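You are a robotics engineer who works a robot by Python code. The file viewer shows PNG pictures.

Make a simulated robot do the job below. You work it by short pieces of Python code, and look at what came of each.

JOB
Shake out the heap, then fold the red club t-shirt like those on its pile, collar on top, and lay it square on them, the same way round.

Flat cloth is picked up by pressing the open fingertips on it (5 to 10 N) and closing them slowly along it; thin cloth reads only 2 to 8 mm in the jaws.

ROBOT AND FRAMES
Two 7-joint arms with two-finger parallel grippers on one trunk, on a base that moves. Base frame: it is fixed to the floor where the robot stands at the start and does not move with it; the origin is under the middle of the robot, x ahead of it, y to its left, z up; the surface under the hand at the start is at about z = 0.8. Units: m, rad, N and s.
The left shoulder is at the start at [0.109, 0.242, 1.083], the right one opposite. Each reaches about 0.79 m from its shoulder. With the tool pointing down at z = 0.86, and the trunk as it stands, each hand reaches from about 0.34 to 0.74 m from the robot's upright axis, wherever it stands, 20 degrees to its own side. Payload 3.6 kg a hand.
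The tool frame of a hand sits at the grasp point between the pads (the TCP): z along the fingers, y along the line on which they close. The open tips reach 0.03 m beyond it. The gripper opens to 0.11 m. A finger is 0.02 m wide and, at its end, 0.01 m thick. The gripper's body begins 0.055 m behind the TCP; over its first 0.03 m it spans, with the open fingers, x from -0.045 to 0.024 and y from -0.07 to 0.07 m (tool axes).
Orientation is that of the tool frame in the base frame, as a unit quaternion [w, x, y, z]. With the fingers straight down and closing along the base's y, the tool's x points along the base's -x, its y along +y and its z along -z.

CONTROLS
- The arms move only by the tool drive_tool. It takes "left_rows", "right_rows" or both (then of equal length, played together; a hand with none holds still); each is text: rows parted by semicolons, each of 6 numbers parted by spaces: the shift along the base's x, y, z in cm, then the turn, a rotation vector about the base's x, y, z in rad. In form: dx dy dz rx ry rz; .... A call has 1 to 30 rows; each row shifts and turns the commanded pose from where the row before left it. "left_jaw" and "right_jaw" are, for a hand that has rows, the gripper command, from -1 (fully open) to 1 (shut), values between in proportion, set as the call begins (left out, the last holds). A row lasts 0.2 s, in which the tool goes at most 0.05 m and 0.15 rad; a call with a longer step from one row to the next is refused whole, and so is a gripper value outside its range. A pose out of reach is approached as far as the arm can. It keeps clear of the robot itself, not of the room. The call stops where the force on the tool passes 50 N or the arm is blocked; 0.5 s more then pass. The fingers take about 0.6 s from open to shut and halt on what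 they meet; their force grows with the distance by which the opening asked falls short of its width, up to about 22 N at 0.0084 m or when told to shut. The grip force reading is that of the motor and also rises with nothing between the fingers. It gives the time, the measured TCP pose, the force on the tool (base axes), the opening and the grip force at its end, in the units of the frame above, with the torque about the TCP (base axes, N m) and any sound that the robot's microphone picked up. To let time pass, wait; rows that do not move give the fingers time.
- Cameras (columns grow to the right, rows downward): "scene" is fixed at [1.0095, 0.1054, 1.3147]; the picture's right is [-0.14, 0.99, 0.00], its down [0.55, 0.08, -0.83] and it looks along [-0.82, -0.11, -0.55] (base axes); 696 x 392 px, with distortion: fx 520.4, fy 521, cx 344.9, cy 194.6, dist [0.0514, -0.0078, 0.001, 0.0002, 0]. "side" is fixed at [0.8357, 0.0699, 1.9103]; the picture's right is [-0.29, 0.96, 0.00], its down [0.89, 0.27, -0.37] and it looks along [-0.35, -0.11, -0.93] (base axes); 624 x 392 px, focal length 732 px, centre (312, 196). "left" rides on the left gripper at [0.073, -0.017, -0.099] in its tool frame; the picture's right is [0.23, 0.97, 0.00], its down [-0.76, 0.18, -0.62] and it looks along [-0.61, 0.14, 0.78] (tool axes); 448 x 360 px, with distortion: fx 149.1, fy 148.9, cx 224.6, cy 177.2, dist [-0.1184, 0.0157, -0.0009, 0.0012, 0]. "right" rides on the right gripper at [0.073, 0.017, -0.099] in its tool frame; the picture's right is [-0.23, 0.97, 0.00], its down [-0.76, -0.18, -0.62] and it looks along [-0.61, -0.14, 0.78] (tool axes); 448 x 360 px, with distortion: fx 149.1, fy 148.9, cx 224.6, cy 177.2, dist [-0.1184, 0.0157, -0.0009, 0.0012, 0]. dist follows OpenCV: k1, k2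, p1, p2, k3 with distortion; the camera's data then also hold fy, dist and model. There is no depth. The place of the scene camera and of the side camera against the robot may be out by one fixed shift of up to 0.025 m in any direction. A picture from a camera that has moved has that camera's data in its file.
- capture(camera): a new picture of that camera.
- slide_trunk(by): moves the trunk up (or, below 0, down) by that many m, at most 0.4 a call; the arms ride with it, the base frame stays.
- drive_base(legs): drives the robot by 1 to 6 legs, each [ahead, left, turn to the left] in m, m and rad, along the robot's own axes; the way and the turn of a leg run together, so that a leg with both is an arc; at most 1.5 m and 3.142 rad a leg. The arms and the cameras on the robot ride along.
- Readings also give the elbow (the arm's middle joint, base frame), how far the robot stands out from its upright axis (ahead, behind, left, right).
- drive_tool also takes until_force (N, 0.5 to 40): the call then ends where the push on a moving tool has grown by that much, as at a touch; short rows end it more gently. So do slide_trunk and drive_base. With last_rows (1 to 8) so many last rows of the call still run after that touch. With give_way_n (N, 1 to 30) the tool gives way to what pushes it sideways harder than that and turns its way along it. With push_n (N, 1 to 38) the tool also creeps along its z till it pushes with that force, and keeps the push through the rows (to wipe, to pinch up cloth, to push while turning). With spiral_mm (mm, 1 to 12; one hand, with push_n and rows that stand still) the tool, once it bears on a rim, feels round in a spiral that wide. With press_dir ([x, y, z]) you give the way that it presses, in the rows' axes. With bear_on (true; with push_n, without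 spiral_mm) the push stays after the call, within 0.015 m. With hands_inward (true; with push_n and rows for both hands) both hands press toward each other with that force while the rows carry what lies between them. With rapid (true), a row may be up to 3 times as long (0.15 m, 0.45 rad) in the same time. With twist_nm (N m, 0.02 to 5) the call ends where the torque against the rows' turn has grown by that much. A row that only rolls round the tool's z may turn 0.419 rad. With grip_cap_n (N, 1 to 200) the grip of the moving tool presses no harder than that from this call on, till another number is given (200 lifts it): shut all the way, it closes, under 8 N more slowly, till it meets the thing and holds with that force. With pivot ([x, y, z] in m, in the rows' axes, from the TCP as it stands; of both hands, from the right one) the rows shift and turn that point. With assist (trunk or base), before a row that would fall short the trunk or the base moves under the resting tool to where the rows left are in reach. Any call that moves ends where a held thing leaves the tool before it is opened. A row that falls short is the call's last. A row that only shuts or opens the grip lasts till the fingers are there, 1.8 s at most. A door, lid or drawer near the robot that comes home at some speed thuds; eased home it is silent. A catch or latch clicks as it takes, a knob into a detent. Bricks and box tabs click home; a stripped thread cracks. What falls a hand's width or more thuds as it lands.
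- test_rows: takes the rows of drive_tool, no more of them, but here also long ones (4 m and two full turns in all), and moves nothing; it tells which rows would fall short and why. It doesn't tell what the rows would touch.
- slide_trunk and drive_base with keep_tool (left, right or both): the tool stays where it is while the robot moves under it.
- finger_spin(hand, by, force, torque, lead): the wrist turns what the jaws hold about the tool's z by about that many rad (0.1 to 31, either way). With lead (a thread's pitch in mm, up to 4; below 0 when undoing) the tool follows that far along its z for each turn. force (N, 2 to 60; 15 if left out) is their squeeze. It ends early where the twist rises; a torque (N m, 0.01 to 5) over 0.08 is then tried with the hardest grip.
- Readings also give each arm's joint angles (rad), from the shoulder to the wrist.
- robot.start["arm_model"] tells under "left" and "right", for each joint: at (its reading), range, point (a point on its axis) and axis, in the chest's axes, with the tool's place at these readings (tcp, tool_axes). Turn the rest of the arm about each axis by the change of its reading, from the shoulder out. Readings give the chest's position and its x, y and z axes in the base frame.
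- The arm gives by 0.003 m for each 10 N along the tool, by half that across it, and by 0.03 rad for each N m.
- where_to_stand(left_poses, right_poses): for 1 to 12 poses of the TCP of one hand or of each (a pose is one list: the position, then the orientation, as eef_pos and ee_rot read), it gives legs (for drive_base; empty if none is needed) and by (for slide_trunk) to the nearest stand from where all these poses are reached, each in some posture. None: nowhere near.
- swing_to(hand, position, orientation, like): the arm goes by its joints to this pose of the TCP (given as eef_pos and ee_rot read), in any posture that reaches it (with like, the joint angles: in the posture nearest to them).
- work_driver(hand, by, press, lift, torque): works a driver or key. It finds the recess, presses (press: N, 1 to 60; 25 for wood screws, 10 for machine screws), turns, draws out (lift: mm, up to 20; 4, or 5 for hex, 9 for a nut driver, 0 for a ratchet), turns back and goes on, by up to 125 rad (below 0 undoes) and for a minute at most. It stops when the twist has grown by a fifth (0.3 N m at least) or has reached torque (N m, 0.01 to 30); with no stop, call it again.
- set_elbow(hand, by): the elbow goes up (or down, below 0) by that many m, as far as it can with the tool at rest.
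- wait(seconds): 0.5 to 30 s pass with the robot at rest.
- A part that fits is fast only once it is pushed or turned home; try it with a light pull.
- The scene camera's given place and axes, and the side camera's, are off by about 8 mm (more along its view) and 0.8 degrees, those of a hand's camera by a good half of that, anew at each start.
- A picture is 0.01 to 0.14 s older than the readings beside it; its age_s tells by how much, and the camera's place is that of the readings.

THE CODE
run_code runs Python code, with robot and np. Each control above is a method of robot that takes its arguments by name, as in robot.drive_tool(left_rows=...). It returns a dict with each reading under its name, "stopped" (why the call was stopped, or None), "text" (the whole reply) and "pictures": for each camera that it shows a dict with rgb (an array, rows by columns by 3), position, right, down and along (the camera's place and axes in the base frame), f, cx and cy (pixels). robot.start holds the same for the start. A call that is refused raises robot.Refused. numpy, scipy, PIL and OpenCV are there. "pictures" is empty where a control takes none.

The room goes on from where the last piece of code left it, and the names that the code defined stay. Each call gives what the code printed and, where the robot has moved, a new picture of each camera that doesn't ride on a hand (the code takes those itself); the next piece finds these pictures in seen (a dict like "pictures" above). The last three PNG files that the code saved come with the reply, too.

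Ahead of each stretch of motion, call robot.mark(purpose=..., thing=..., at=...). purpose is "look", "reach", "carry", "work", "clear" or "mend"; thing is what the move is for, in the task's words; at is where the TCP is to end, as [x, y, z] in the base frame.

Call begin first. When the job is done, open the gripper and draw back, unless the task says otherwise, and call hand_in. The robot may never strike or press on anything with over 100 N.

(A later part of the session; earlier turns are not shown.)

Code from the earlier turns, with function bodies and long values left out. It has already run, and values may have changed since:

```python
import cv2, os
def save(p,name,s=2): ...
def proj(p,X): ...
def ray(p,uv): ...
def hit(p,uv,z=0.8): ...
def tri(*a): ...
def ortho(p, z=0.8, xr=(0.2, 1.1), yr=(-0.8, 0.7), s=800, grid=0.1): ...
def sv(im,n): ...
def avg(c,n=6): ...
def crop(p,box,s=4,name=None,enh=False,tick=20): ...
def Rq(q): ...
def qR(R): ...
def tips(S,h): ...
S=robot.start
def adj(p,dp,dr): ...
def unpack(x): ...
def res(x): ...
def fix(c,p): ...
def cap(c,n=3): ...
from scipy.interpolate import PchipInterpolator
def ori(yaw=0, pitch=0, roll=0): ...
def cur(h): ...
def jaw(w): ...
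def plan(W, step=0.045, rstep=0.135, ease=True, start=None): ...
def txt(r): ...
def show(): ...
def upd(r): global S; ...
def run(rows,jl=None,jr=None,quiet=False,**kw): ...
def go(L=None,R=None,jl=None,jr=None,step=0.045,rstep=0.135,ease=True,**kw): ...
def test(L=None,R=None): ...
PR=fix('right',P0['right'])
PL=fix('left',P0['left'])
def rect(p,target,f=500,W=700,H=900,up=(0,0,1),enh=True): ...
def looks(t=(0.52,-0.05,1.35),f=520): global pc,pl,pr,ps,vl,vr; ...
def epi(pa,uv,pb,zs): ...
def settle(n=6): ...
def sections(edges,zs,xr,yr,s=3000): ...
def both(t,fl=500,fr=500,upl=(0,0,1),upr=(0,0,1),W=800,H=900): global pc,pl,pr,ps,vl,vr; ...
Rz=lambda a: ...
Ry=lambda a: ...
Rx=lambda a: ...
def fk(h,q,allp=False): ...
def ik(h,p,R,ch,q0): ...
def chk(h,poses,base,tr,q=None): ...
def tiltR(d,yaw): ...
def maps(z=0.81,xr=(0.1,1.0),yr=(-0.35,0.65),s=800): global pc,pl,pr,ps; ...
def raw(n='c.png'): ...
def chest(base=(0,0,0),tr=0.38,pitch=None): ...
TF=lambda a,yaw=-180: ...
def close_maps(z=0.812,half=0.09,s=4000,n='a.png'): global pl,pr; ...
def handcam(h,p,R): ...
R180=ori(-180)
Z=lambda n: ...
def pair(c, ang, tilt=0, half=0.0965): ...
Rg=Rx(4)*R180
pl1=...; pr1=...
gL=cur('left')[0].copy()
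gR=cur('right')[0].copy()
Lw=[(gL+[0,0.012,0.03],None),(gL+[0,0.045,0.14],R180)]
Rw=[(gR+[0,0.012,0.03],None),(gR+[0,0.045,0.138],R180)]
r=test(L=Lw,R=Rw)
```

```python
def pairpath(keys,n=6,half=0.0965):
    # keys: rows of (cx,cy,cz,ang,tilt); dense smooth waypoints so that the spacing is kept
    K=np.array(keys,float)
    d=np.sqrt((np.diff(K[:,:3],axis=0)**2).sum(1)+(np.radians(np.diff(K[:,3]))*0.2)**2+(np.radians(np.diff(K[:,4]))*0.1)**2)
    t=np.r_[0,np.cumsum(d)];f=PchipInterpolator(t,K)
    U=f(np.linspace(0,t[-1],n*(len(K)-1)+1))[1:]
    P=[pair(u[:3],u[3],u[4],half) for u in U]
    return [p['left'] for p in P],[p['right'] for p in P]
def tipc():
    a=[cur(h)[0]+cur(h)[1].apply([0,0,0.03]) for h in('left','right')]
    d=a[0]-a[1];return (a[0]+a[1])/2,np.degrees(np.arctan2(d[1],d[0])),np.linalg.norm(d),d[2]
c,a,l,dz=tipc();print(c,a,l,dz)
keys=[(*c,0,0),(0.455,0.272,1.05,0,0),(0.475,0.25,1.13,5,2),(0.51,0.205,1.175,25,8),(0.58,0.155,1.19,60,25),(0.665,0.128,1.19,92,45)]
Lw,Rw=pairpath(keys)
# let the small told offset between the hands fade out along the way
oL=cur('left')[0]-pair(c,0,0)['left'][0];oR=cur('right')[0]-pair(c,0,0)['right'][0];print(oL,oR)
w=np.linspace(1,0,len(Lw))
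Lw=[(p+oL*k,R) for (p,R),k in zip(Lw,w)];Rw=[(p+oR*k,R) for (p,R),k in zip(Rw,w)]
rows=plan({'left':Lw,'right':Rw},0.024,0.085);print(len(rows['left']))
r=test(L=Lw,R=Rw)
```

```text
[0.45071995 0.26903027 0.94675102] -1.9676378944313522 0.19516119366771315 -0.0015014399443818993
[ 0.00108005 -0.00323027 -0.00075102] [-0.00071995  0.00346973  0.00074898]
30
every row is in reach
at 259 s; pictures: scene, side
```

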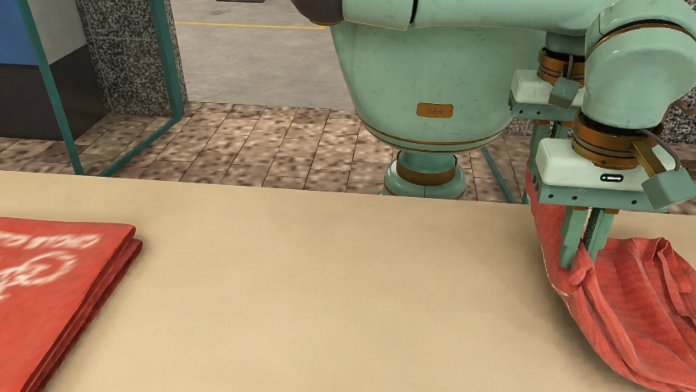

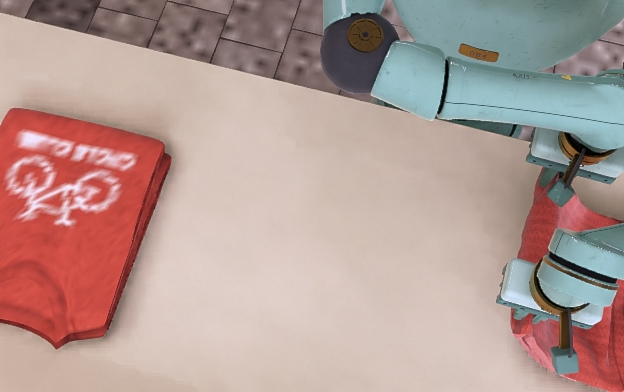

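```python
run(rows)
settle()
pl=cap('left',4);pr=cap('right',4);pc=cap('scene',4);ps=cap('side',4);raw()
sv(cv2.resize(pc['rgb'],None,fx=2.2,fy=2.2,interpolation=cv2.INTER_CUBIC),'a.png')
print(tipc())
```

```text
left [0.639 0.224 1.211] F [-1.4 -2.  -0.7] w 0.0082 g 16.5 j [ 1.93  0.42 -1.53  1.59  1.59 -1.72  0.18]
right [0.647 0.031 1.21 ] F [-0.3  0.6 -1. ] w 0.0078 g 21.0 j [ 2.11  0.43 -1.78  1.57 -2.31  1.42 -0.77]
t 266.3 stopped None chest [0.0655, 0.1296, 1.2281]
moving px 1837
moving px 617
moving px 0
(array([0.66446219, 0.12844834, 1.18934918]), np.float64(92.41412404827261), np.float64(0.19285261169763315), np.float64(0.0006792289906372151))
at 268 s; pictures: scene, side, c.png, a.png
```

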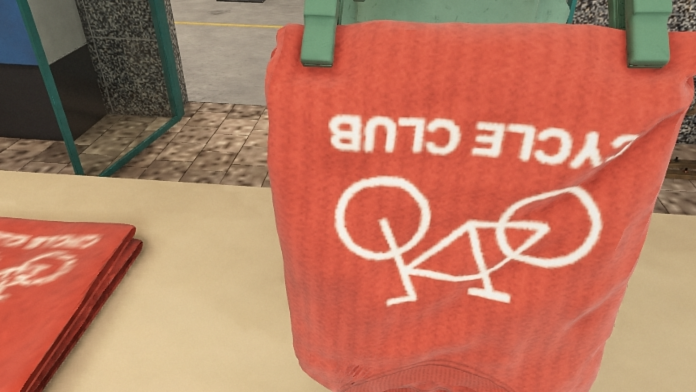

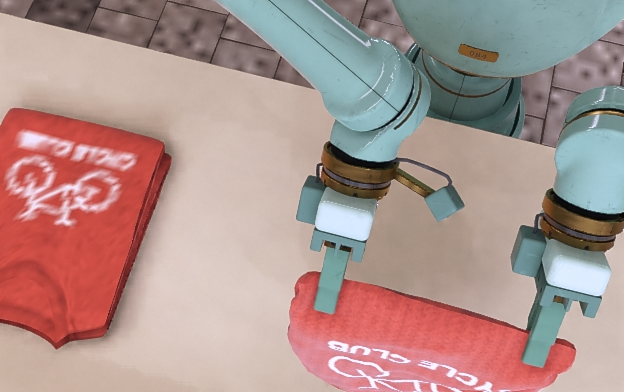

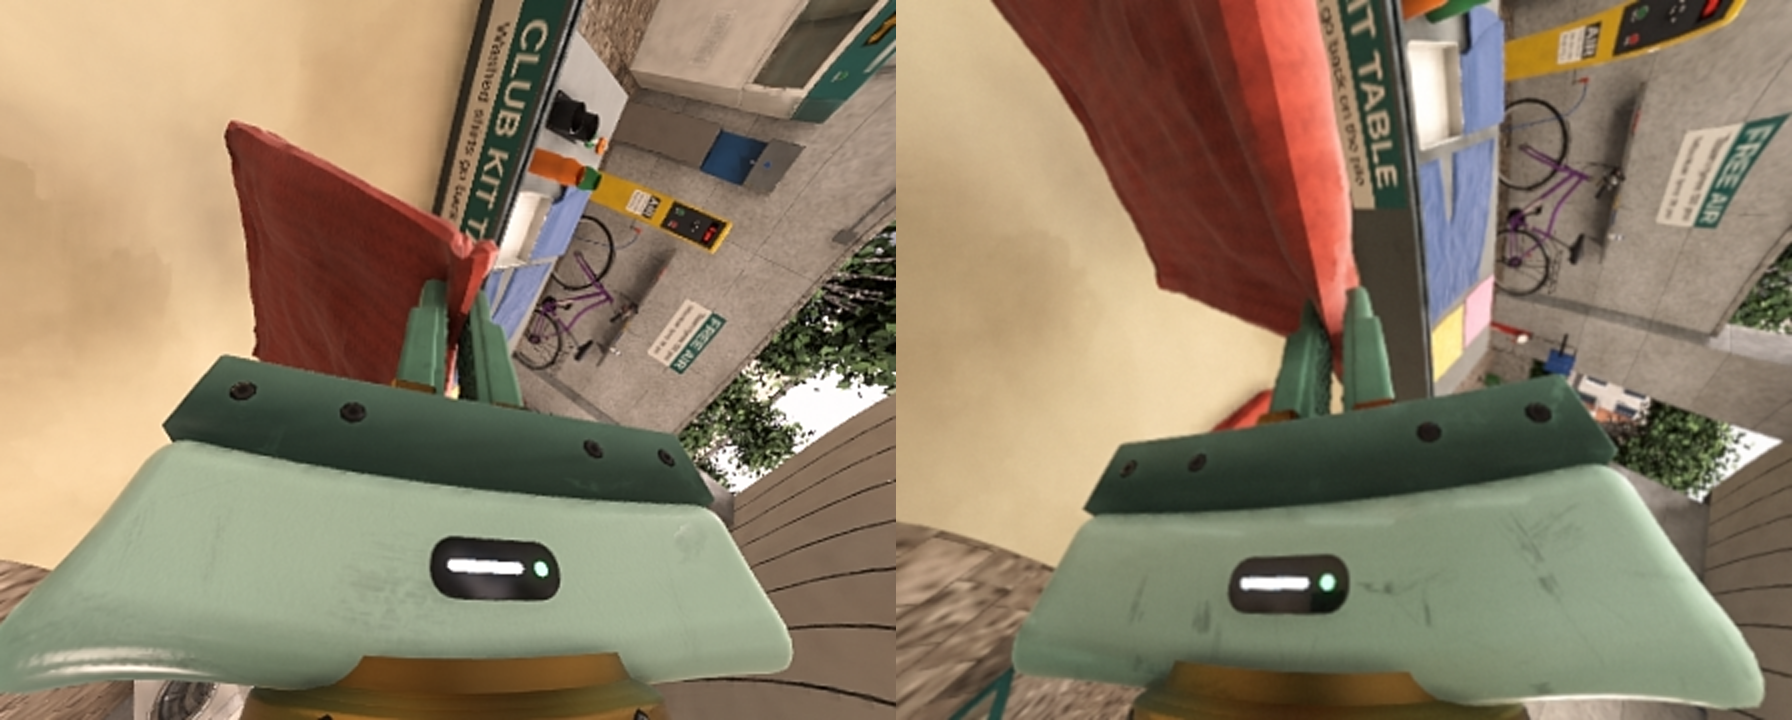

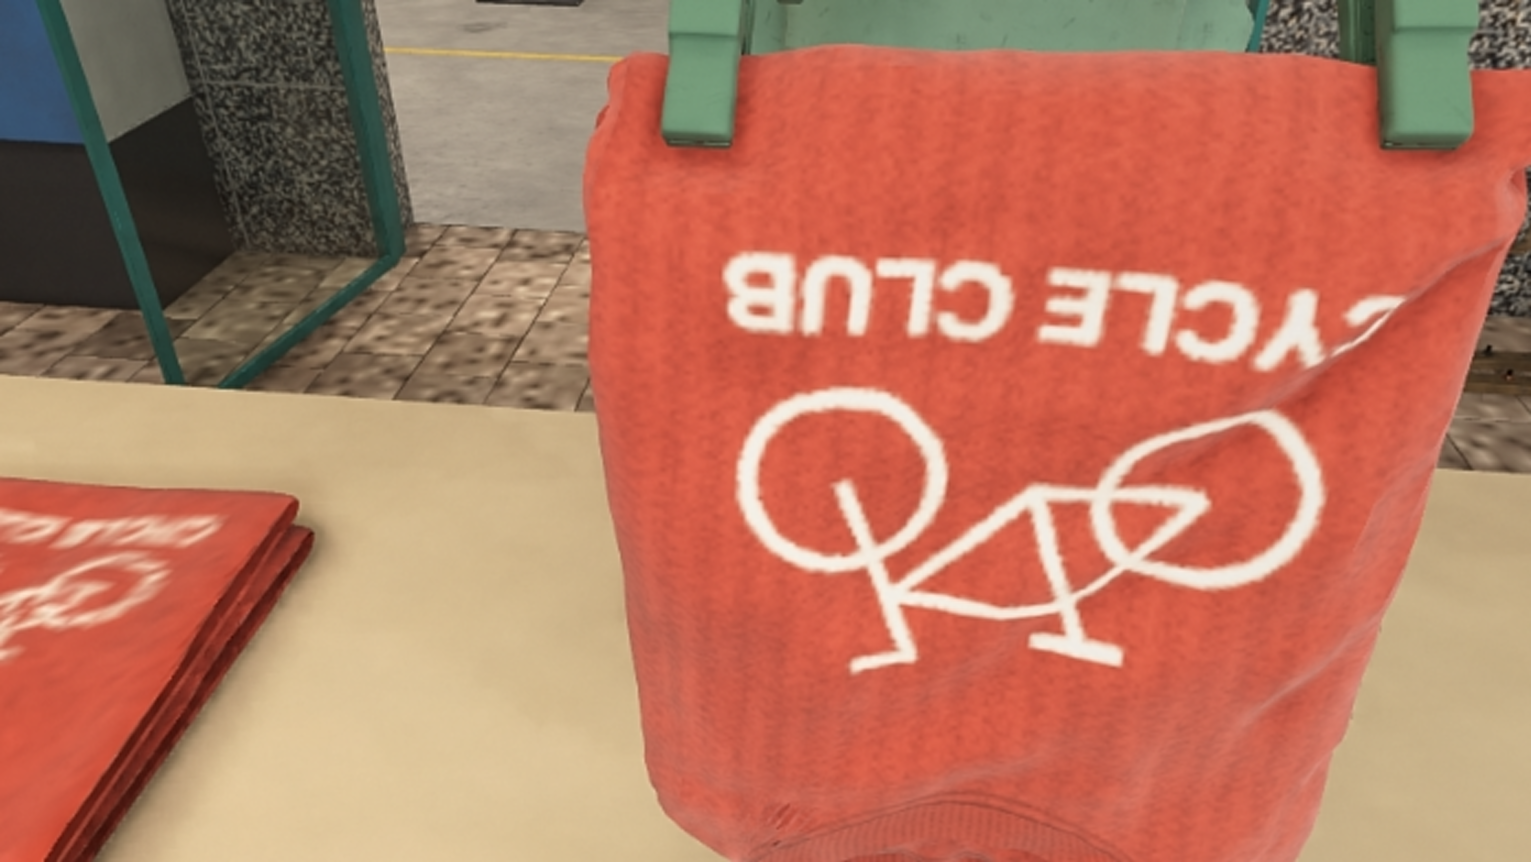

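```python
def vert(p,x0,ang,yc,yr,zr,s=1800,grid=0.02):
    ys=yr[0]+np.arange(int((yr[1]-yr[0])*s))/s; zs=zr[1]-np.arange(int((zr[1]-zr[0])*s))/s
    Y,Zz=np.meshgrid(ys,zs);X=np.stack([x0-(Y-yc)*np.tan(np.radians(ang)),Y,Zz],-1)
    uv=np.clip(np.nan_to_num(proj(p,X),nan=-1e4),-1e4,1e4).astype(np.float32)
    im=cv2.remap(p['rgb'],uv[...,0],uv[...,1],cv2.INTER_CUBIC).copy();ov=im.copy()
    for z in np.arange(zr[0],zr[1],grid):
        r=int((zr[1]-z)*s);cv2.line(ov,(0,r),(im.shape[1],r),(0,0,255),1)
    for y in np.arange(yr[0],yr[1],grid):
        c=int((y-yr[0])*s);cv2.line(ov,(c,0),(c,im.shape[0]),(0,0,255),1)
    im=cv2.addWeighted(im,0.75,ov,0.25,0)
    for z in np.arange(zr[0],zr[1],grid): cv2.putText(im,'%.2f'%z,(2,int((zr[1]-z)*s)-2),0,0.4,(0,120,255),1)
    for y in np.arange(yr[0],yr[1],2*grid): cv2.putText(im,'%.2f'%y,(int((y-yr[0])*s)+2,12),0,0.4,(0,120,255),1)
    return im
sv(np.hstack([vert(pc,0.675,2.4,0.128,(-0.04,0.30),(0.82,1.24)),vert(pl,0.66,2.4,0.128,(-0.04,0.30),(0.82,1.24)),vert(pr,0.66,2.4,0.128,(-0.04,0.30),(0.82,1.24))]),'a.png')
sv(np.hstack([cv2.resize(pl['rgb'][40:200,90:270],None,fx=5,fy=5,interpolation=cv2.INTER_CUBIC),cv2.resize(pr['rgb'][0:160,40:220],None,fx=5,fy=5,interpolation=cv2.INTER_CUBIC)]),'b.png')
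```

```text
at 268 s; pictures: a.png, b.png
```

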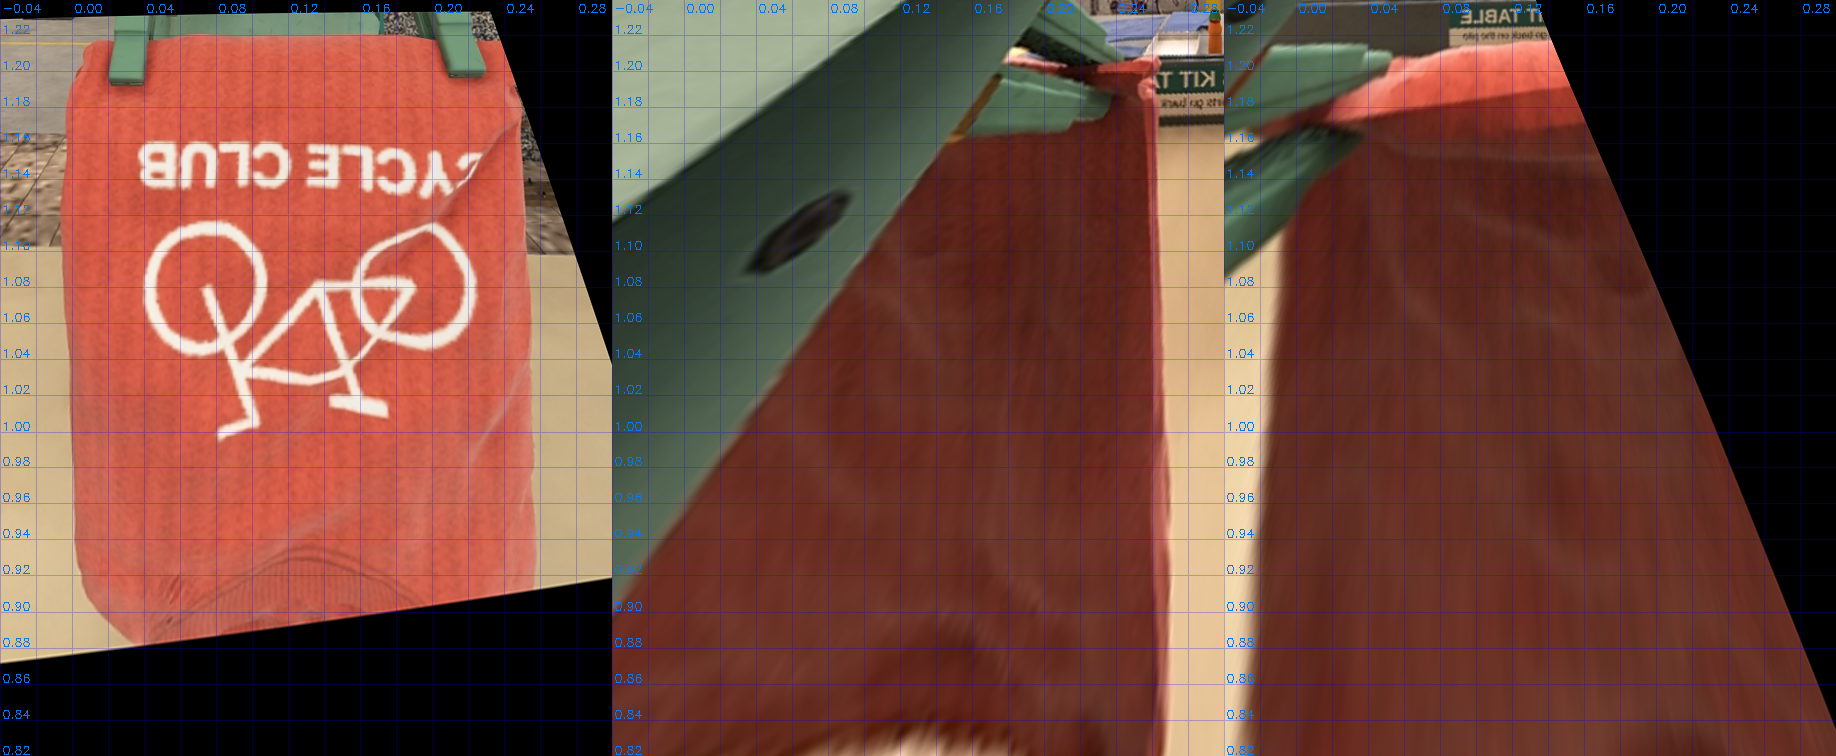

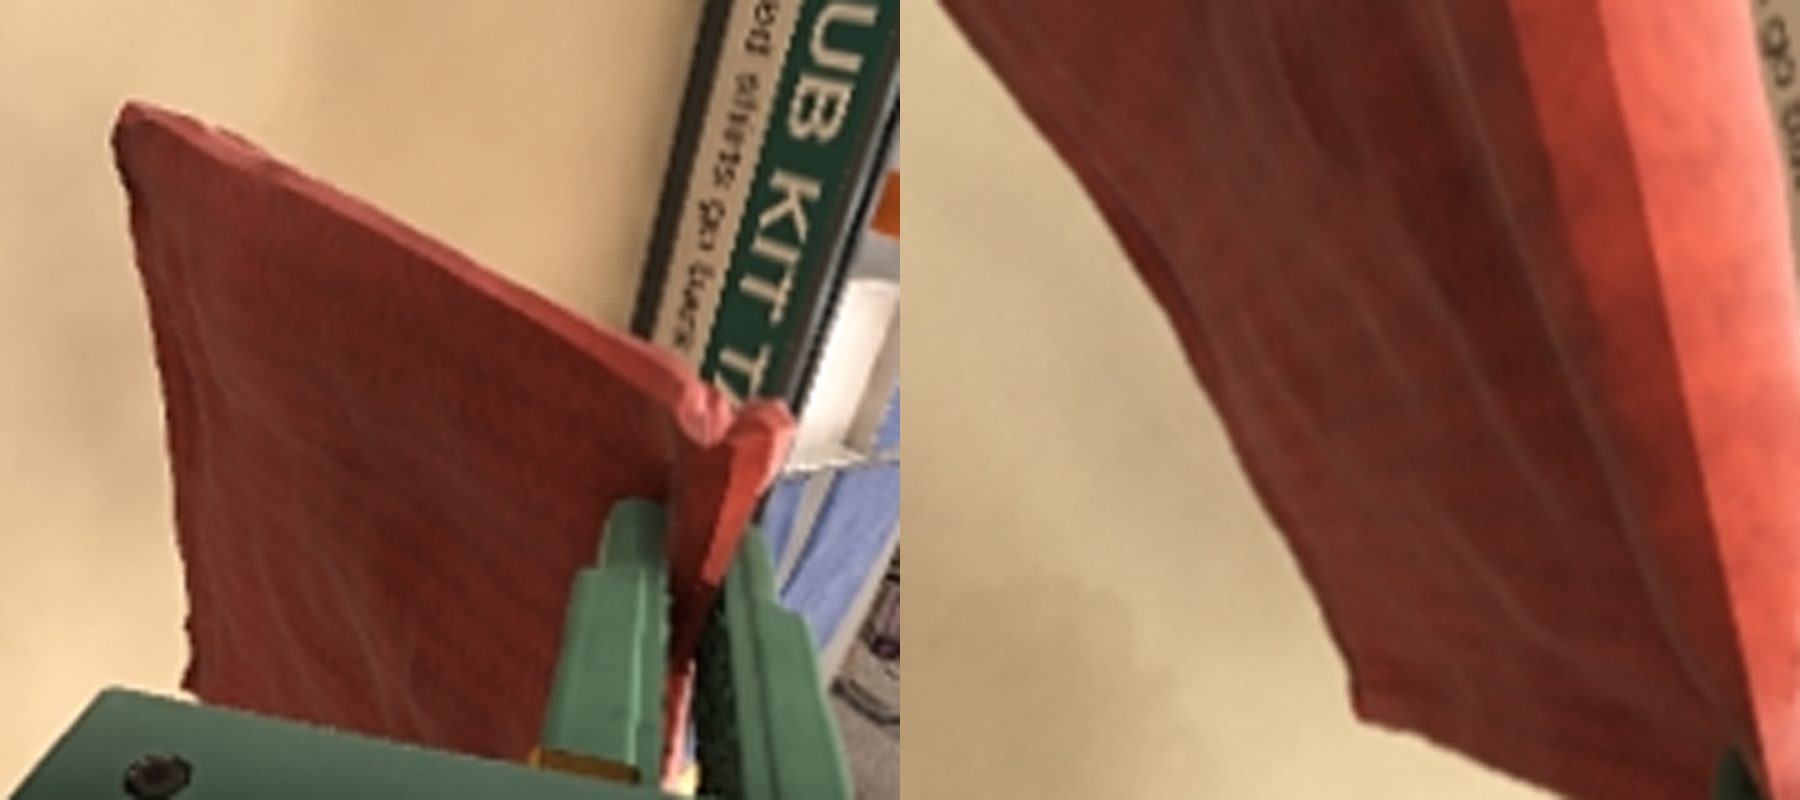

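```python
bx0,by0,_=S['robot x, y, heading'];print(bx0,by0)
def laykeys(t0,t1,dx=0,dy=0):
    yc=lambda x:-0.436+(x-0.408)*np.tan(np.radians(2.7))
    K=[(0.785,1.172,t0),(0.765,1.148,t0),(0.70,1.118,t0-2),(0.58,1.005,(t0+t1)/2),(0.485,0.905,t1),(0.43,0.863,t1)]
    return [(x+dx,yc(x)+dy,z,92.7,t) for x,z,t in K]
c,a,l,dz=tipc()
for bx,t0,t1 in [(0.06,55,35),(0.03,60,40),(0.03,60,50),(0.0,68,45),(0.0,68,55)]:
    keys=[(*c,92.4,45)]+laykeys(t0,t1,bx0-bx,by0+0.428)
    Lw,Rw=pairpath(keys)
    print(bx,t0,t1);r=test(L=Lw,R=Rw)
```

```text
0.0242 0.1285
0.06 55 35
right hand would fall short: row 13, 14 (row 13: joint 3, 5 at its end (1 is at the shoulder); short by 0.038 m and 0.0 rad; another posture of the arm reaches the last pose; with assist the robot looks for a place from which the rows are in reach)
0.03 60 40
right hand would fall short: row 12, 13, 14 (row 12: joint 3, 5 at its end (1 is at the shoulder); short by 0.024 m and 0.017 rad; another posture of the arm reaches the last pose; with assist the robot looks for a place from which the rows are in reach)
0.03 60 50
right hand would fall short: row 10, 11, 12, 13, 14, 15 (row 10: joint 3, 5 at its end (1 is at the shoulder); short by 0.042 m and 0.017 rad; another posture of the arm reaches the last pose; with assist the robot looks for a place from which the rows are in reach)
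0.0 68 45
right hand would fall short: row 9, 10, 13, 14, 15 (row 9: joint 3, 5 at its end (1 is at the shoulder); short by 0.013 m and 0.0 rad; another posture of the arm reaches the last pose; with assist the robot looks for a place from which the rows are in reach)
0.0 68 55
right hand would fall short: row 8, 9, 10, 11, 12, 13, 14, 15 (row 8: joint 3, 5 at its end (1 is at the shoulder); short by 0.013 m and 0.0 rad; another posture of the arm reaches the last pose; with assist the robot looks for a place from which the rows are in reach)
at 268 s; pictures: scene, side
```

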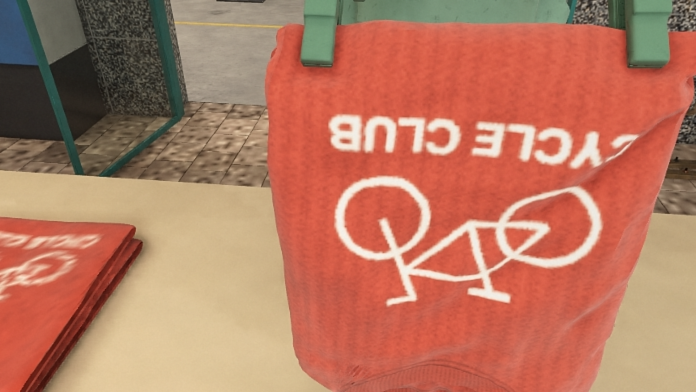

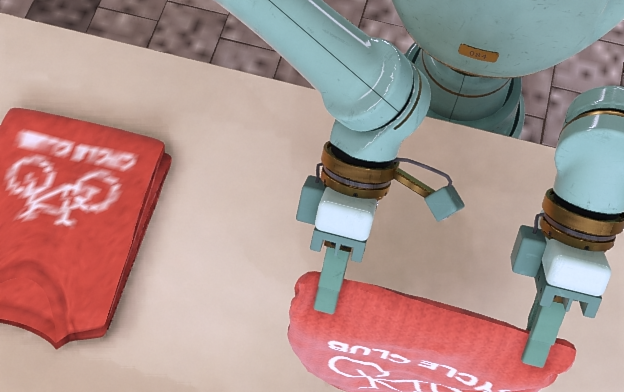

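```python
def chkpath(Lw,Rw,base,tr):
    out={}
    for h,W in(('left',Lw),('right',Rw)):
        q=np.array(S[h+'_joint angles']);worst=0;m5=0;m4=0;m2=9;m4b=9
        for p,R in W:
            q,e,er,el=ik(h,p,R,chest(base,tr),q);worst=max(worst,e+er*0.1);m5=max(m5,abs(q[4]));m4=max(m4,q[3]);m2=min(m2,q[1]);m4b=min(m4b,q[3])
        out[h]='%s err %.3f j5 %.2f j4 %.2f..%.2f j2 %.2f el %s'%(h[0],worst,m5,m4b,m4,m2,el.round(2))
    return out
for tr in(0.14,0.04,-0.04):
    for bx,by in[(0.06,-0.43),(0.06,-0.52),(0.02,-0.43),(0.02,-0.52)]:
        for t0,t1 in[(60,45)]:
            Lw,Rw=pairpath(laykeys(t0,t1),n=2)
            o=chkpath(Lw,Rw,(bx,by,0),tr);print(tr,bx,by,t1,'|',o['left'],'|',o['right'])
```

```text
0.14 0.06 -0.43 45 | l err 0.000 j5 1.12 j4 1.60..2.30 j2 0.43 el [ 0.37 -0.08  1.08] | r err 0.038 j5 2.84 j4 1.55..2.27 j2 -0.18 el [ 0.42 -0.6   1.29]
0.14 0.06 -0.52 45 | l err 0.000 j5 1.05 j4 1.69..2.43 j2 0.68 el [ 0.31 -0.07  1.09] | r err 0.006 j5 2.84 j4 1.35..2.11 j2 -0.38 el [ 0.4  -0.63  1.27]
0.14 0.02 -0.43 45 | l err 0.000 j5 1.08 j4 1.39..2.21 j2 0.37 el [ 0.34 -0.07  1.09] | r err 0.034 j5 2.84 j4 1.33..2.17 j2 -0.06 el [ 0.39 -0.64  1.28]
0.14 0.02 -0.52 45 | l err 0.000 j5 1.04 j4 1.49..2.34 j2 0.60 el [ 0.28 -0.07  1.1 ] | r err 0.004 j5 2.84 j4 1.11..2.03 j2 -0.33 el [ 0.37 -0.64  1.28]
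0.04 0.06 -0.43 45 | l err 0.023 j5 1.57 j4 1.67..2.49 j2 -0.04 el [ 0.46 -0.22  1.18] | r err 0.035 j5 2.84 j4 1.63..2.49 j2 -0.25 el [ 0.42 -0.58  1.26]
0.04 0.06 -0.52 45 | l err 0.075 j5 1.39 j4 1.77..2.49 j2 -0.07 el [ 0.45 -0.32  1.22] | r err 0.000 j5 2.84 j4 1.43..2.39 j2 -0.21 el [ 0.44 -0.67  1.22]
0.04 0.02 -0.43 45 | l err 0.002 j5 1.43 j4 1.48..2.49 j2 0.30 el [ 0.42 -0.12  1.11] | r err 0.011 j5 2.84 j4 1.43..2.49 j2 -0.22 el [ 0.37 -0.59  1.29]
0.04 0.02 -0.52 45 | l err 0.049 j5 1.33 j4 1.58..2.49 j2 0.24 el [ 0.41 -0.22  1.23] | r err 0.000 j5 2.84 j4 1.22..2.31 j2 -0.11 el [ 0.41 -0.71  1.22]
-0.04 0.06 -0.43 45 | l err 0.047 j5 1.81 j4 1.58..2.49 j2 -0.15 el [ 0.39 -0.26  1.26] | r err 0.060 j5 2.62 j4 1.54..2.49 j2 -0.23 el [ 0.33 -0.58  1.29]
-0.04 0.06 -0.52 45 | l err 0.102 j5 1.73 j4 1.68..2.49 j2 -0.17 el [ 0.32 -0.35  1.31] | r err 0.000 j5 2.73 j4 1.34..2.48 j2 -0.05 el [ 0.45 -0.72  1.16]
-0.04 0.02 -0.43 45 | l err 0.029 j5 1.71 j4 1.40..2.49 j2 0.12 el [ 0.4  -0.18  1.2 ] | r err 0.039 j5 2.67 j4 1.34..2.49 j2 0.14 el [ 0.38 -0.69  1.23]
-0.04 0.02 -0.52 45 | l err 0.076 j5 1.62 j4 1.50..2.49 j2 0.09 el [ 0.32 -0.27  1.29] | r err 0.000 j5 2.75 j4 1.12..2.41 j2 0.05 el [ 0.42 -0.75  1.16]
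at 268 s; pictures: none, as the robot has not moved
```

```python
for bx,by,t0,t1 in [(0.04,-0.50,58,30),(0.04,-0.52,58,35),(0.02,-0.52,62,35),(0.02,-0.53,62,40),(0.02,-0.55,62,45)]:
    keys=[(*c,92.4,45)]+laykeys(t0,t1,bx0-bx,by0-by)
    k=keys[-1];keys+=[(k[0]-0.035,k[1],k[2]+0.02,92.7,t1-5),(k[0]-0.04,k[1],k[2]+0.1,92.7,10)]
    Lw,Rw=pairpath(keys)
    print(bx,by,t0,t1);r=test(L=Lw,R=Rw)
```

```text
0.04 -0.5 58 30
every row is in reach
0.04 -0.52 58 35
left hand would fall short: row 17 (row 17: joint 4 at its end (1 is at the shoulder); short by 0.032 m and 0.122 rad; another posture of the arm reaches the last pose; with assist the robot looks for a place from which the rows are in reach)
0.02 -0.52 62 35
every row is in reach
0.02 -0.53 62 40
every row is in reach
0.02 -0.55 62 45
left hand would fall short: row 17, 18 (row 17: joint 4 at its end (1 is at the shoulder); short by 0.007 m and 0.017 rad; another posture of the arm reaches the last pose; with assist the robot looks for a place from which the rows are in reach)
at 268 s; pictures: scene, side
```

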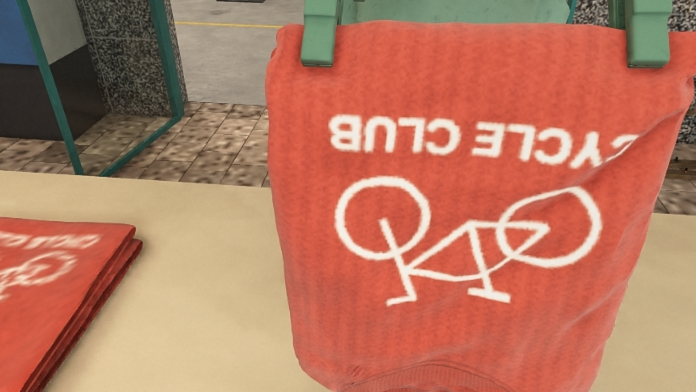

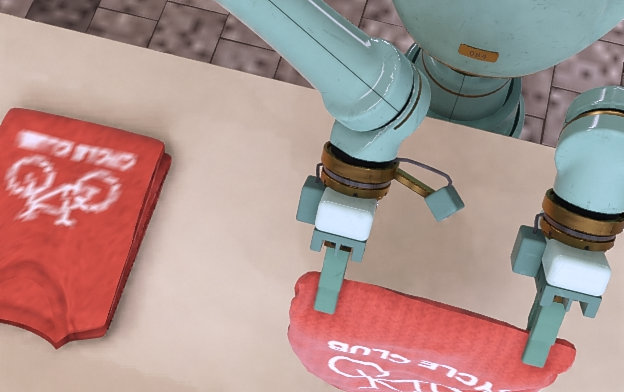

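```python
ims=[ortho(p,0.0,(-0.8,0.6),(-1.5,0.3),330,0.2) for p in (PR,pr1,pl1)]
sv(np.hstack(ims),'a.png')
ims=[ortho(p,0.0,(-0.8,0.6),(-1.5,0.3),330,0.2) for p in (pl,pr,PL)]
sv(np.hstack(ims),'b.png')
```

```text
at 268 s; pictures: a.png, b.png
```

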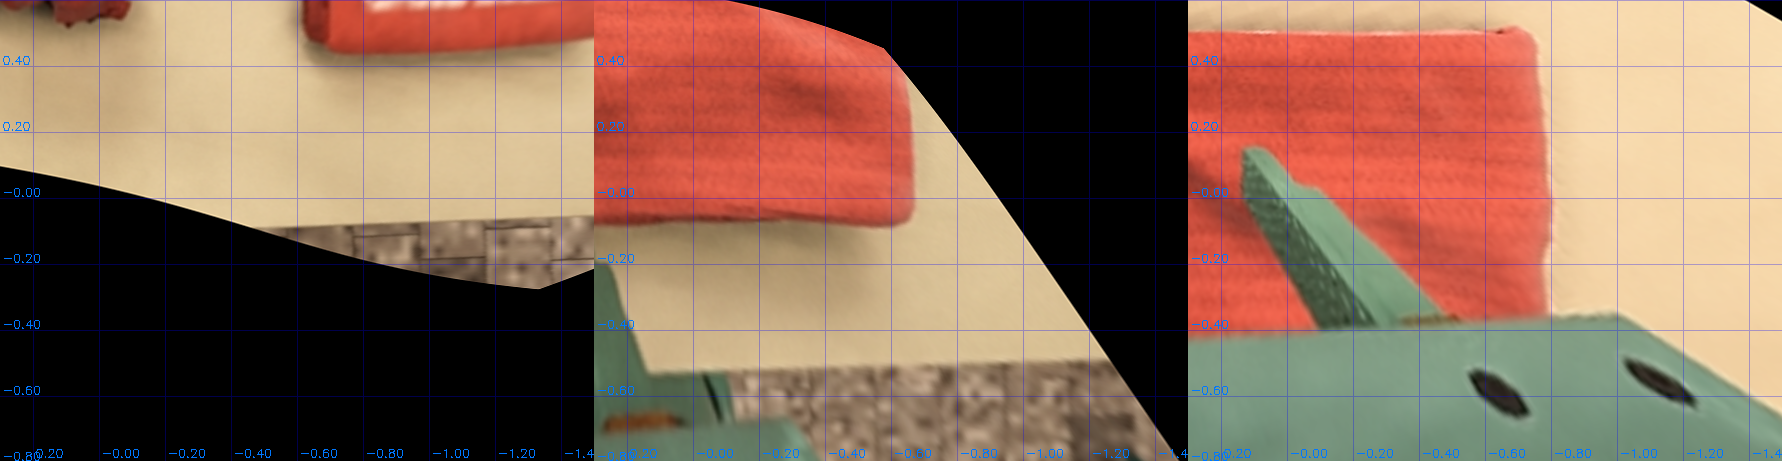

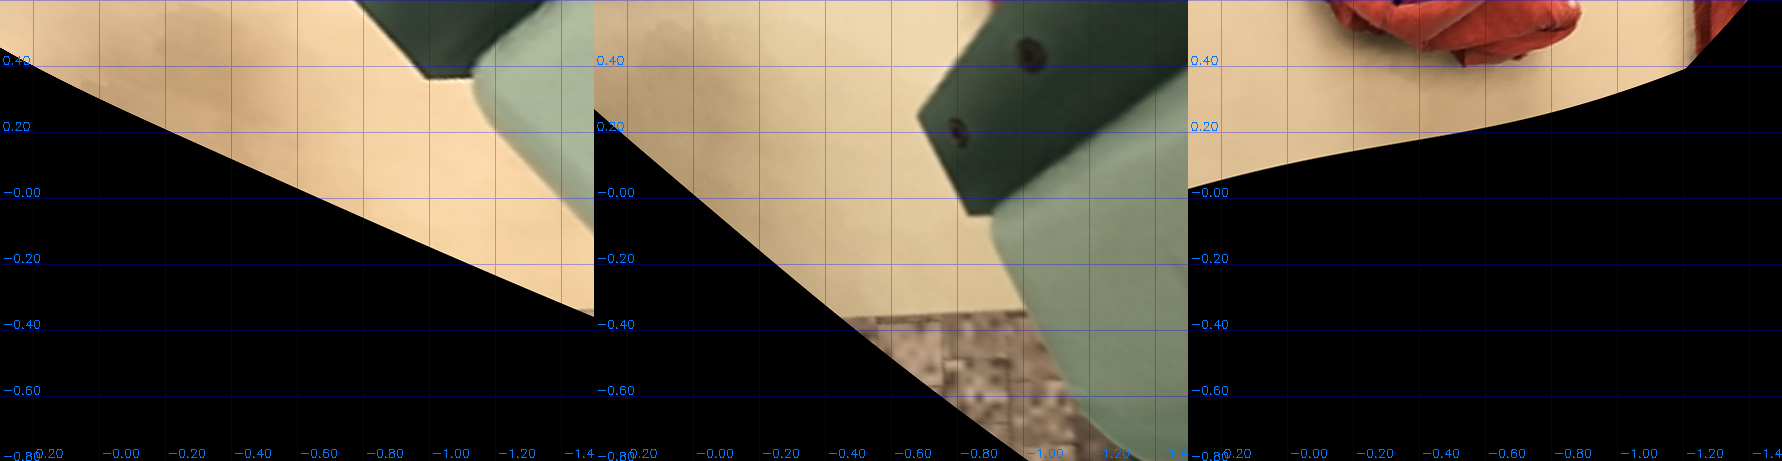

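```python
r=upd(robot.drive_base(legs=[[-0.004,-0.548,0]]));show();print(S['robot x, y, heading'])
if not r['stopped']:
    bx,by,hd=S['robot x, y, heading']
    r=upd(robot.drive_base(legs=[[0.02-bx,-0.525-by,0]],keep_tool='both'));show();print(S['robot x, y, heading'])
settle()
pl=cap('left',4);pr=cap('right',4);pc=cap('scene',4);ps=cap('side',4);raw()
xr=(0.3,0.86);yr=(-0.66,-0.2)
sv(np.hstack([ortho(p,0.836,xr,yr,1300,0.05) for p in (ps,pl,pr)]),'a.png')
print(tipc())
```

```text
left [ 0.635 -0.325  1.211] F [-1.6 -2.1 -0.9] w 0.0082 g 15.8 j [ 1.93  0.42 -1.53  1.59  1.59 -1.72  0.18]
right [ 0.642 -0.518  1.21 ] F [-0.2  0.6 -1. ] w 0.0078 g 21.1 j [ 2.11  0.43 -1.78  1.57 -2.31  1.42 -0.77]
t 271.8 stopped None chest [0.0598, -0.4176, 1.2279]
[0.0182, -0.4162, -0.004]
left [ 0.635 -0.327  1.211] F [-1.2 -2.1 -0.5] w 0.0082 g 15.4 j [ 1.89  0.72 -1.48  1.71  1.58 -1.65 -0.02]
right [ 0.642 -0.52   1.21 ] F [ 0.   0.6 -1.2] w 0.0078 g 20.9 j [ 2.09  0.11 -1.77  1.32 -2.3   1.47 -0.72]
t 274.9 stopped None chest [0.0606, -0.527, 1.228]
[0.0178, -0.5226, -0.006]
moving px 0
(array([ 0.65953189, -0.42244797,  1.18961595]), np.float64(91.98354439349042), np.float64(0.19293535600226697), np.float64(0.00092177252133685))
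at 275 s; pictures: scene, side, c.png, a.png
```

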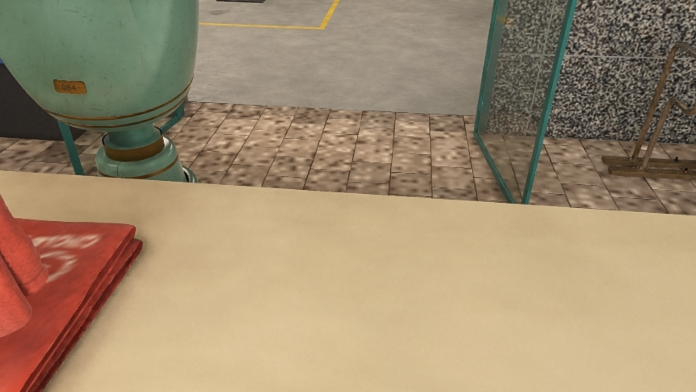

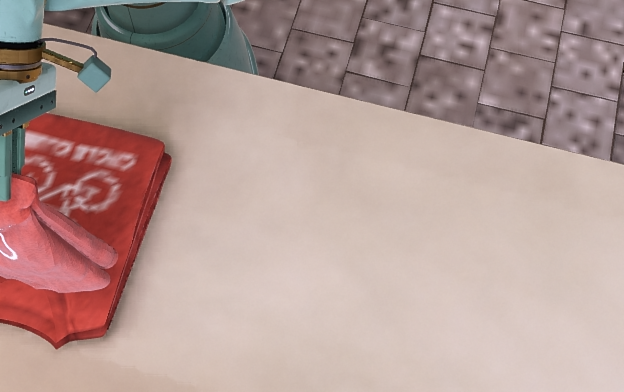

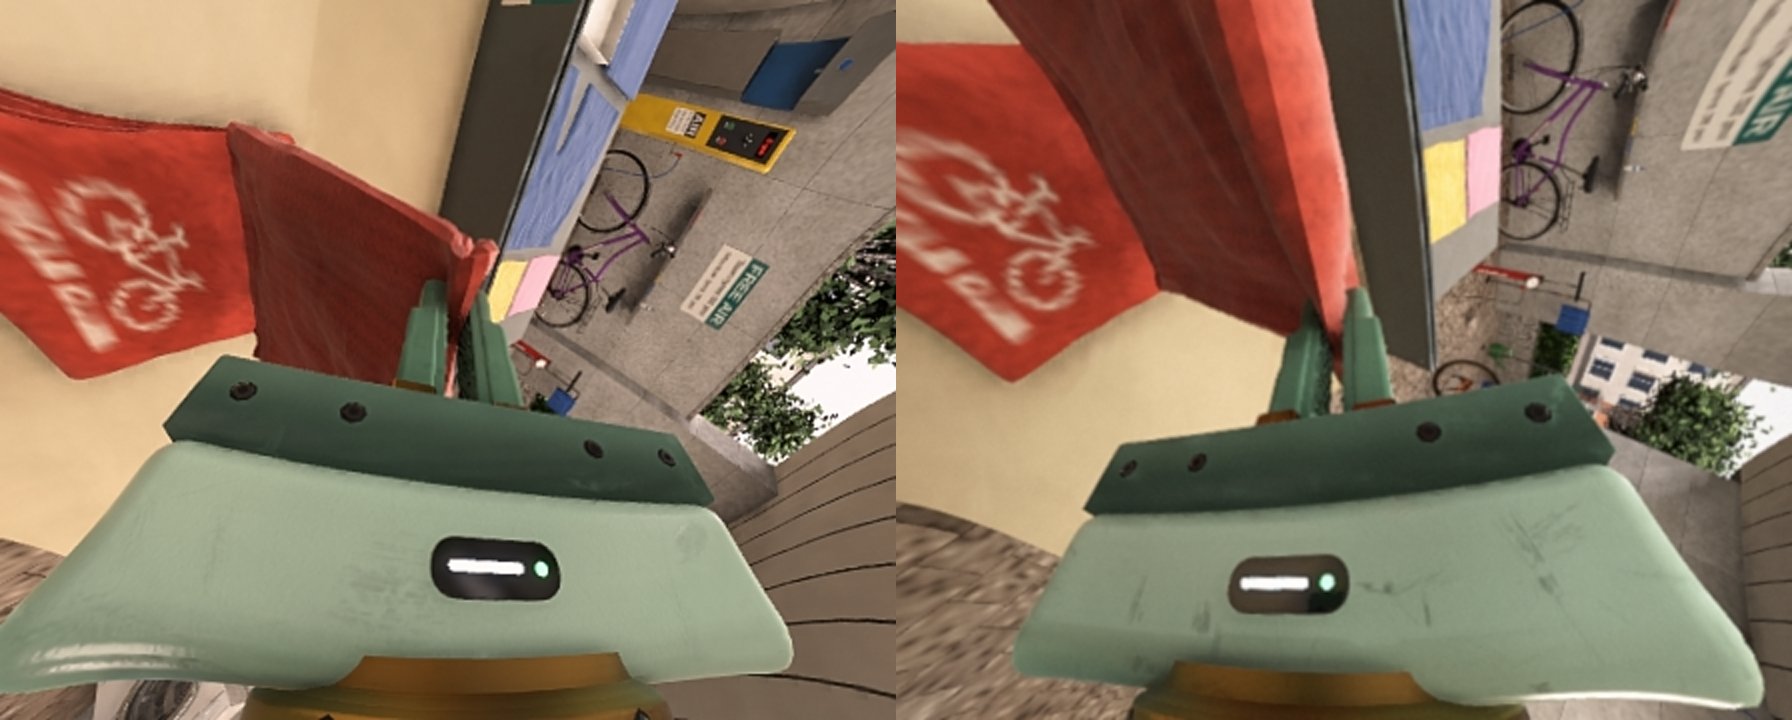

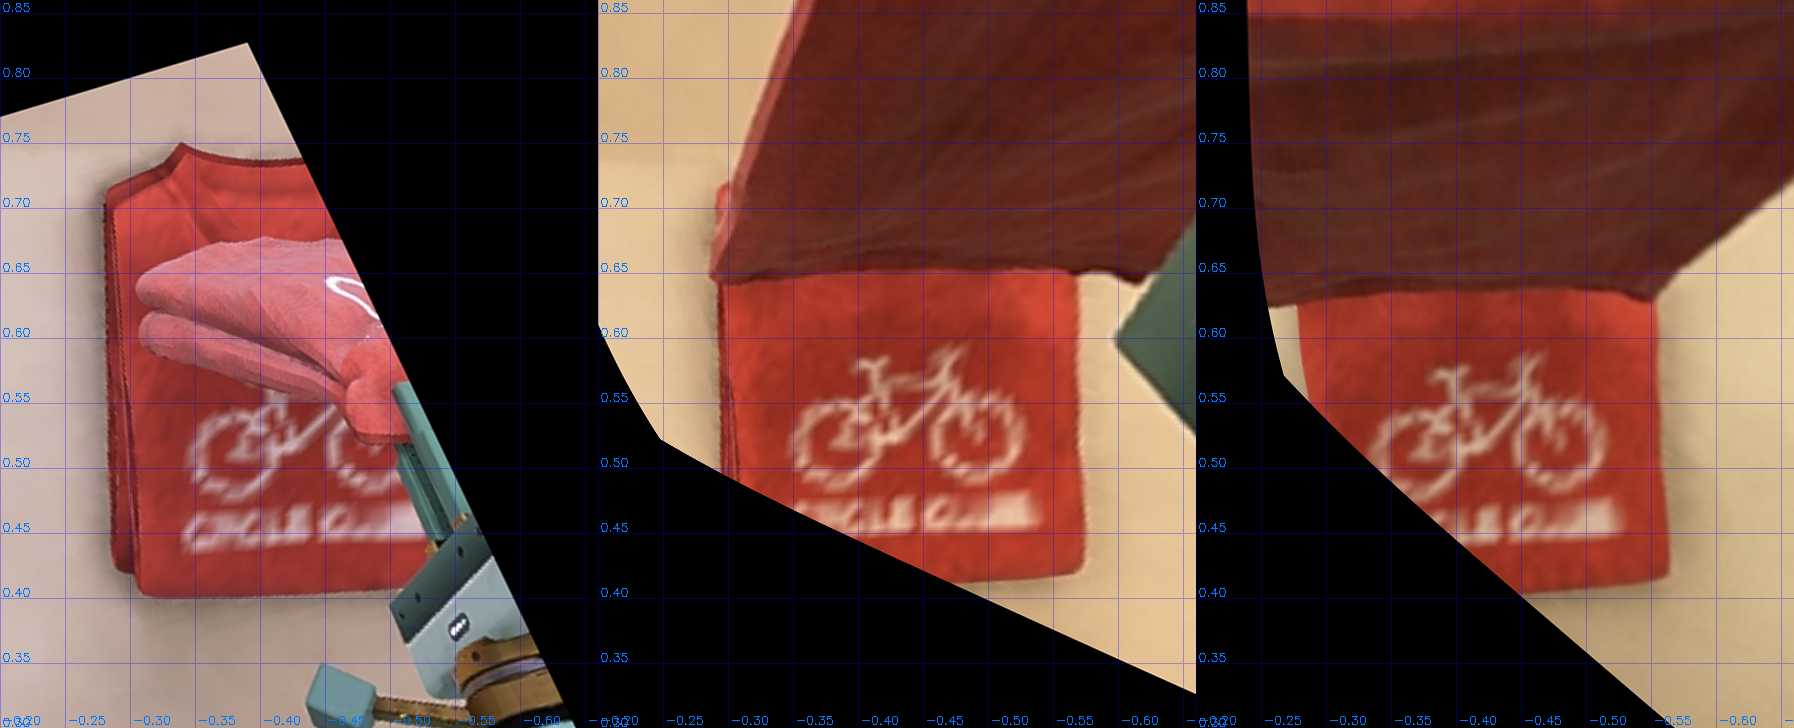

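```python
A=cv2.resize(ps['rgb'][160:360,0:160],None,fx=5,fy=5,interpolation=cv2.INTER_CUBIC)
B=cv2.resize(pc['rgb'][190:390,0:160],None,fx=5,fy=5,interpolation=cv2.INTER_CUBIC)
sv(np.hstack([A,B]),'a.png')
```

```text
at 275 s; pictures: a.png
```

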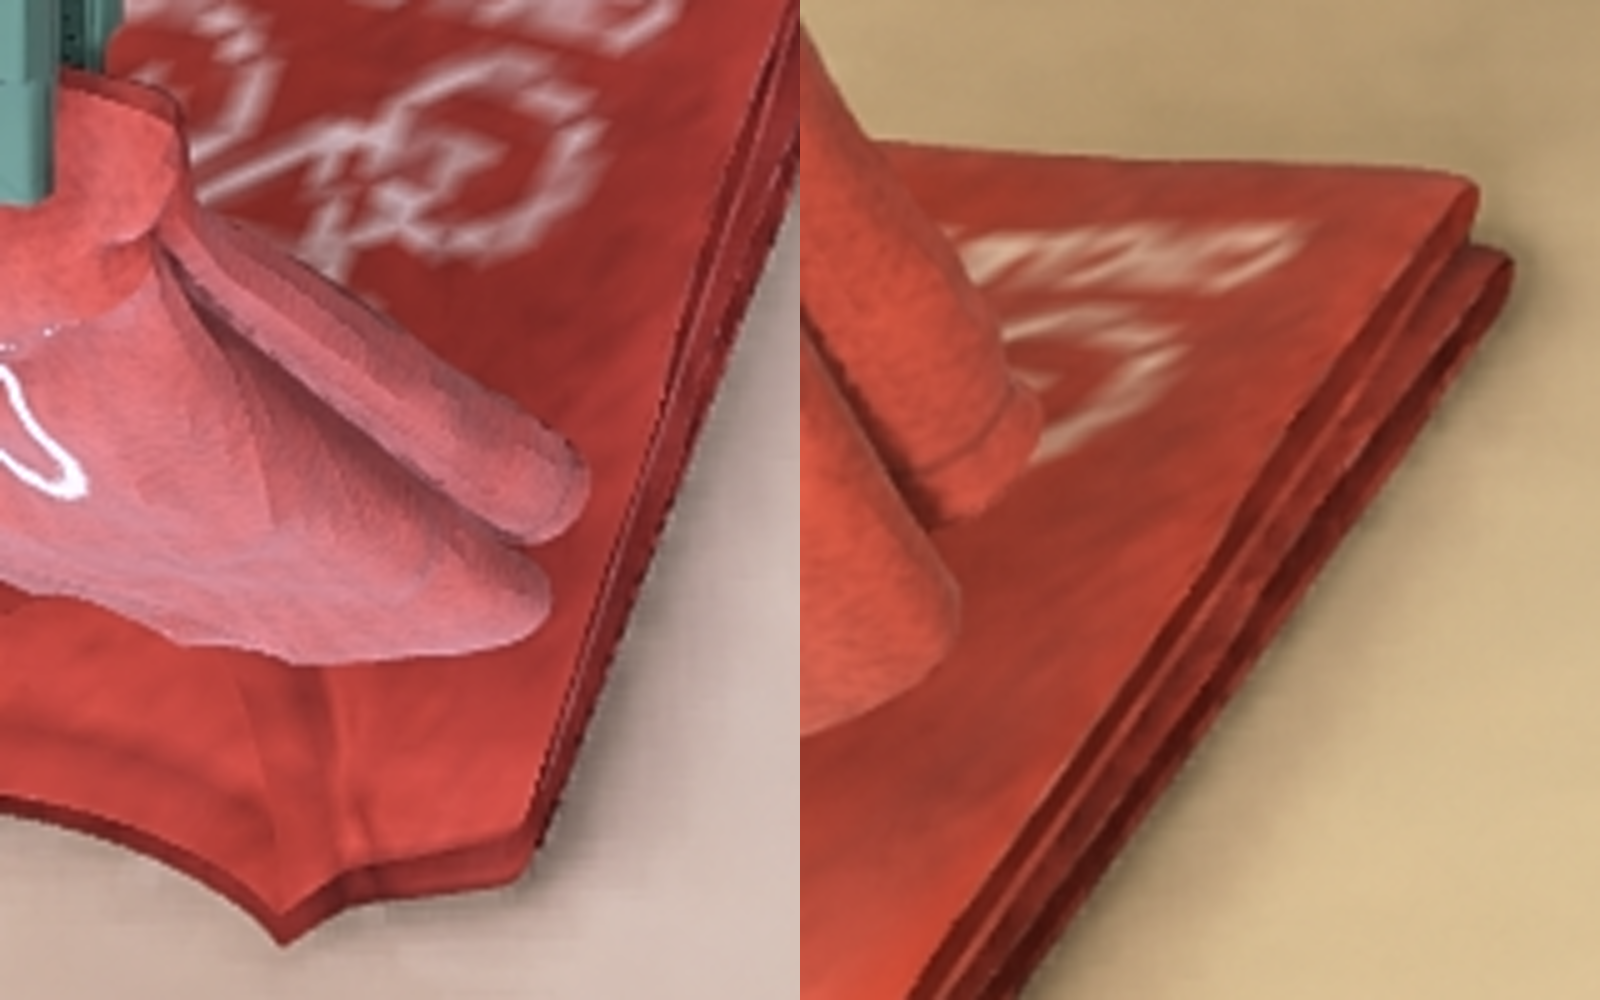

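```python
f=lambda u,v:(u/5-0.4,v/5+160-0.4);g=lambda u,v:((u-800)/5-0.4,v/5+190-0.4)
print('hem corner',tri((ps,f(585,500)),(pc,g(1025,470))))
print('shoulder corner',tri((ps,f(548,610)),(pc,g(958,625))))
print('pile text C',tri((ps,f(670,12)),(pc,g(1295,240))),tri((ps,f(625,45)),(pc,g(1225,285))))
print('wheel',tri((ps,f(600,135)),(pc,g(1180,350))))
print('hem corner L',tri((ps,f(585,480)),(pl,(116,68))))
```

```text
hem corner (array([ 0.62122099, -0.27505016,  0.92513787]), [0.00032515585882222394, 0.00032515585882196866])
shoulder corner (array([ 0.64903495, -0.27779414,  0.90815904]), [0.0015481113205555862, 0.0015481113205555496])
pile text C (array([ 0.45156169, -0.33513775,  0.84815077]), [0.0019816850255992254, 0.0019816850255989548]) (array([ 0.46439069, -0.34832034,  0.84127235]), [0.00044929813532431506, 0.00044929813532419336])
wheel (array([ 0.49519712, -0.34266036,  0.84413567]), [0.0010741698160968566, 0.0010741698160969012])
hem corner L (array([ 0.6218042 , -0.28294562,  0.93270512]), [0.008912816810390134, 0.008912816810390124])
at 275 s; pictures: none, as the robot has not moved
```

```python
c,a,l,dz=tipc()
kA=[(*c,a,45),(0.74,-0.427,1.185,91.2,57),(0.80,-0.428,1.152,91,66)]
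kB=[(0.775,-0.429,1.126,91,64),(0.742,-0.430,1.106,91,62),(0.68,-0.432,1.075,91,58),(0.58,-0.434,1.0,91,50),(0.485,-0.436,0.915,91,41),(0.431,-0.436,0.868,91,38)]
Lw,Rw=pairpath(kA+kB);r=test(L=Lw,R=Rw)
if 'every row' in r['text']:
    Lw,Rw=pairpath(kA)
    go(L=Lw,R=Rw,step=0.02,rstep=0.06)
    settle()
    pl=cap('left',4);pr=cap('right',4);pc=cap('scene',4);ps=cap('side',4);raw()
    sv(np.hstack([ortho(p,0.84,xr,yr,1300,0.05) for p in (ps,pl,pr)]),'a.png')
    print(tipc())
```

```text
every row is in reach
left [ 0.771 -0.332  1.164] F [-2.1 -1.9 -0.8] w 0.008 g 15.7 j [ 1.66  0.52 -1.47  1.27  0.85 -1.06 -0.19]
right [ 0.775 -0.525  1.165] F [-0.2  0.2 -0.9] w 0.0078 g 21.0 j [ 1.85 -0.08 -1.91  0.8  -2.57  0.96 -0.48]
t 278.4 stopped None chest [0.0608, -0.5269, 1.2281]
moving px 0
(array([ 0.80045015, -0.42822854,  1.1520416 ]), np.float64(91.15907098366324), np.float64(0.19293114550584253), np.float64(-0.0010993071147828992))
at 280 s; pictures: scene, side, c.png, a.png
```

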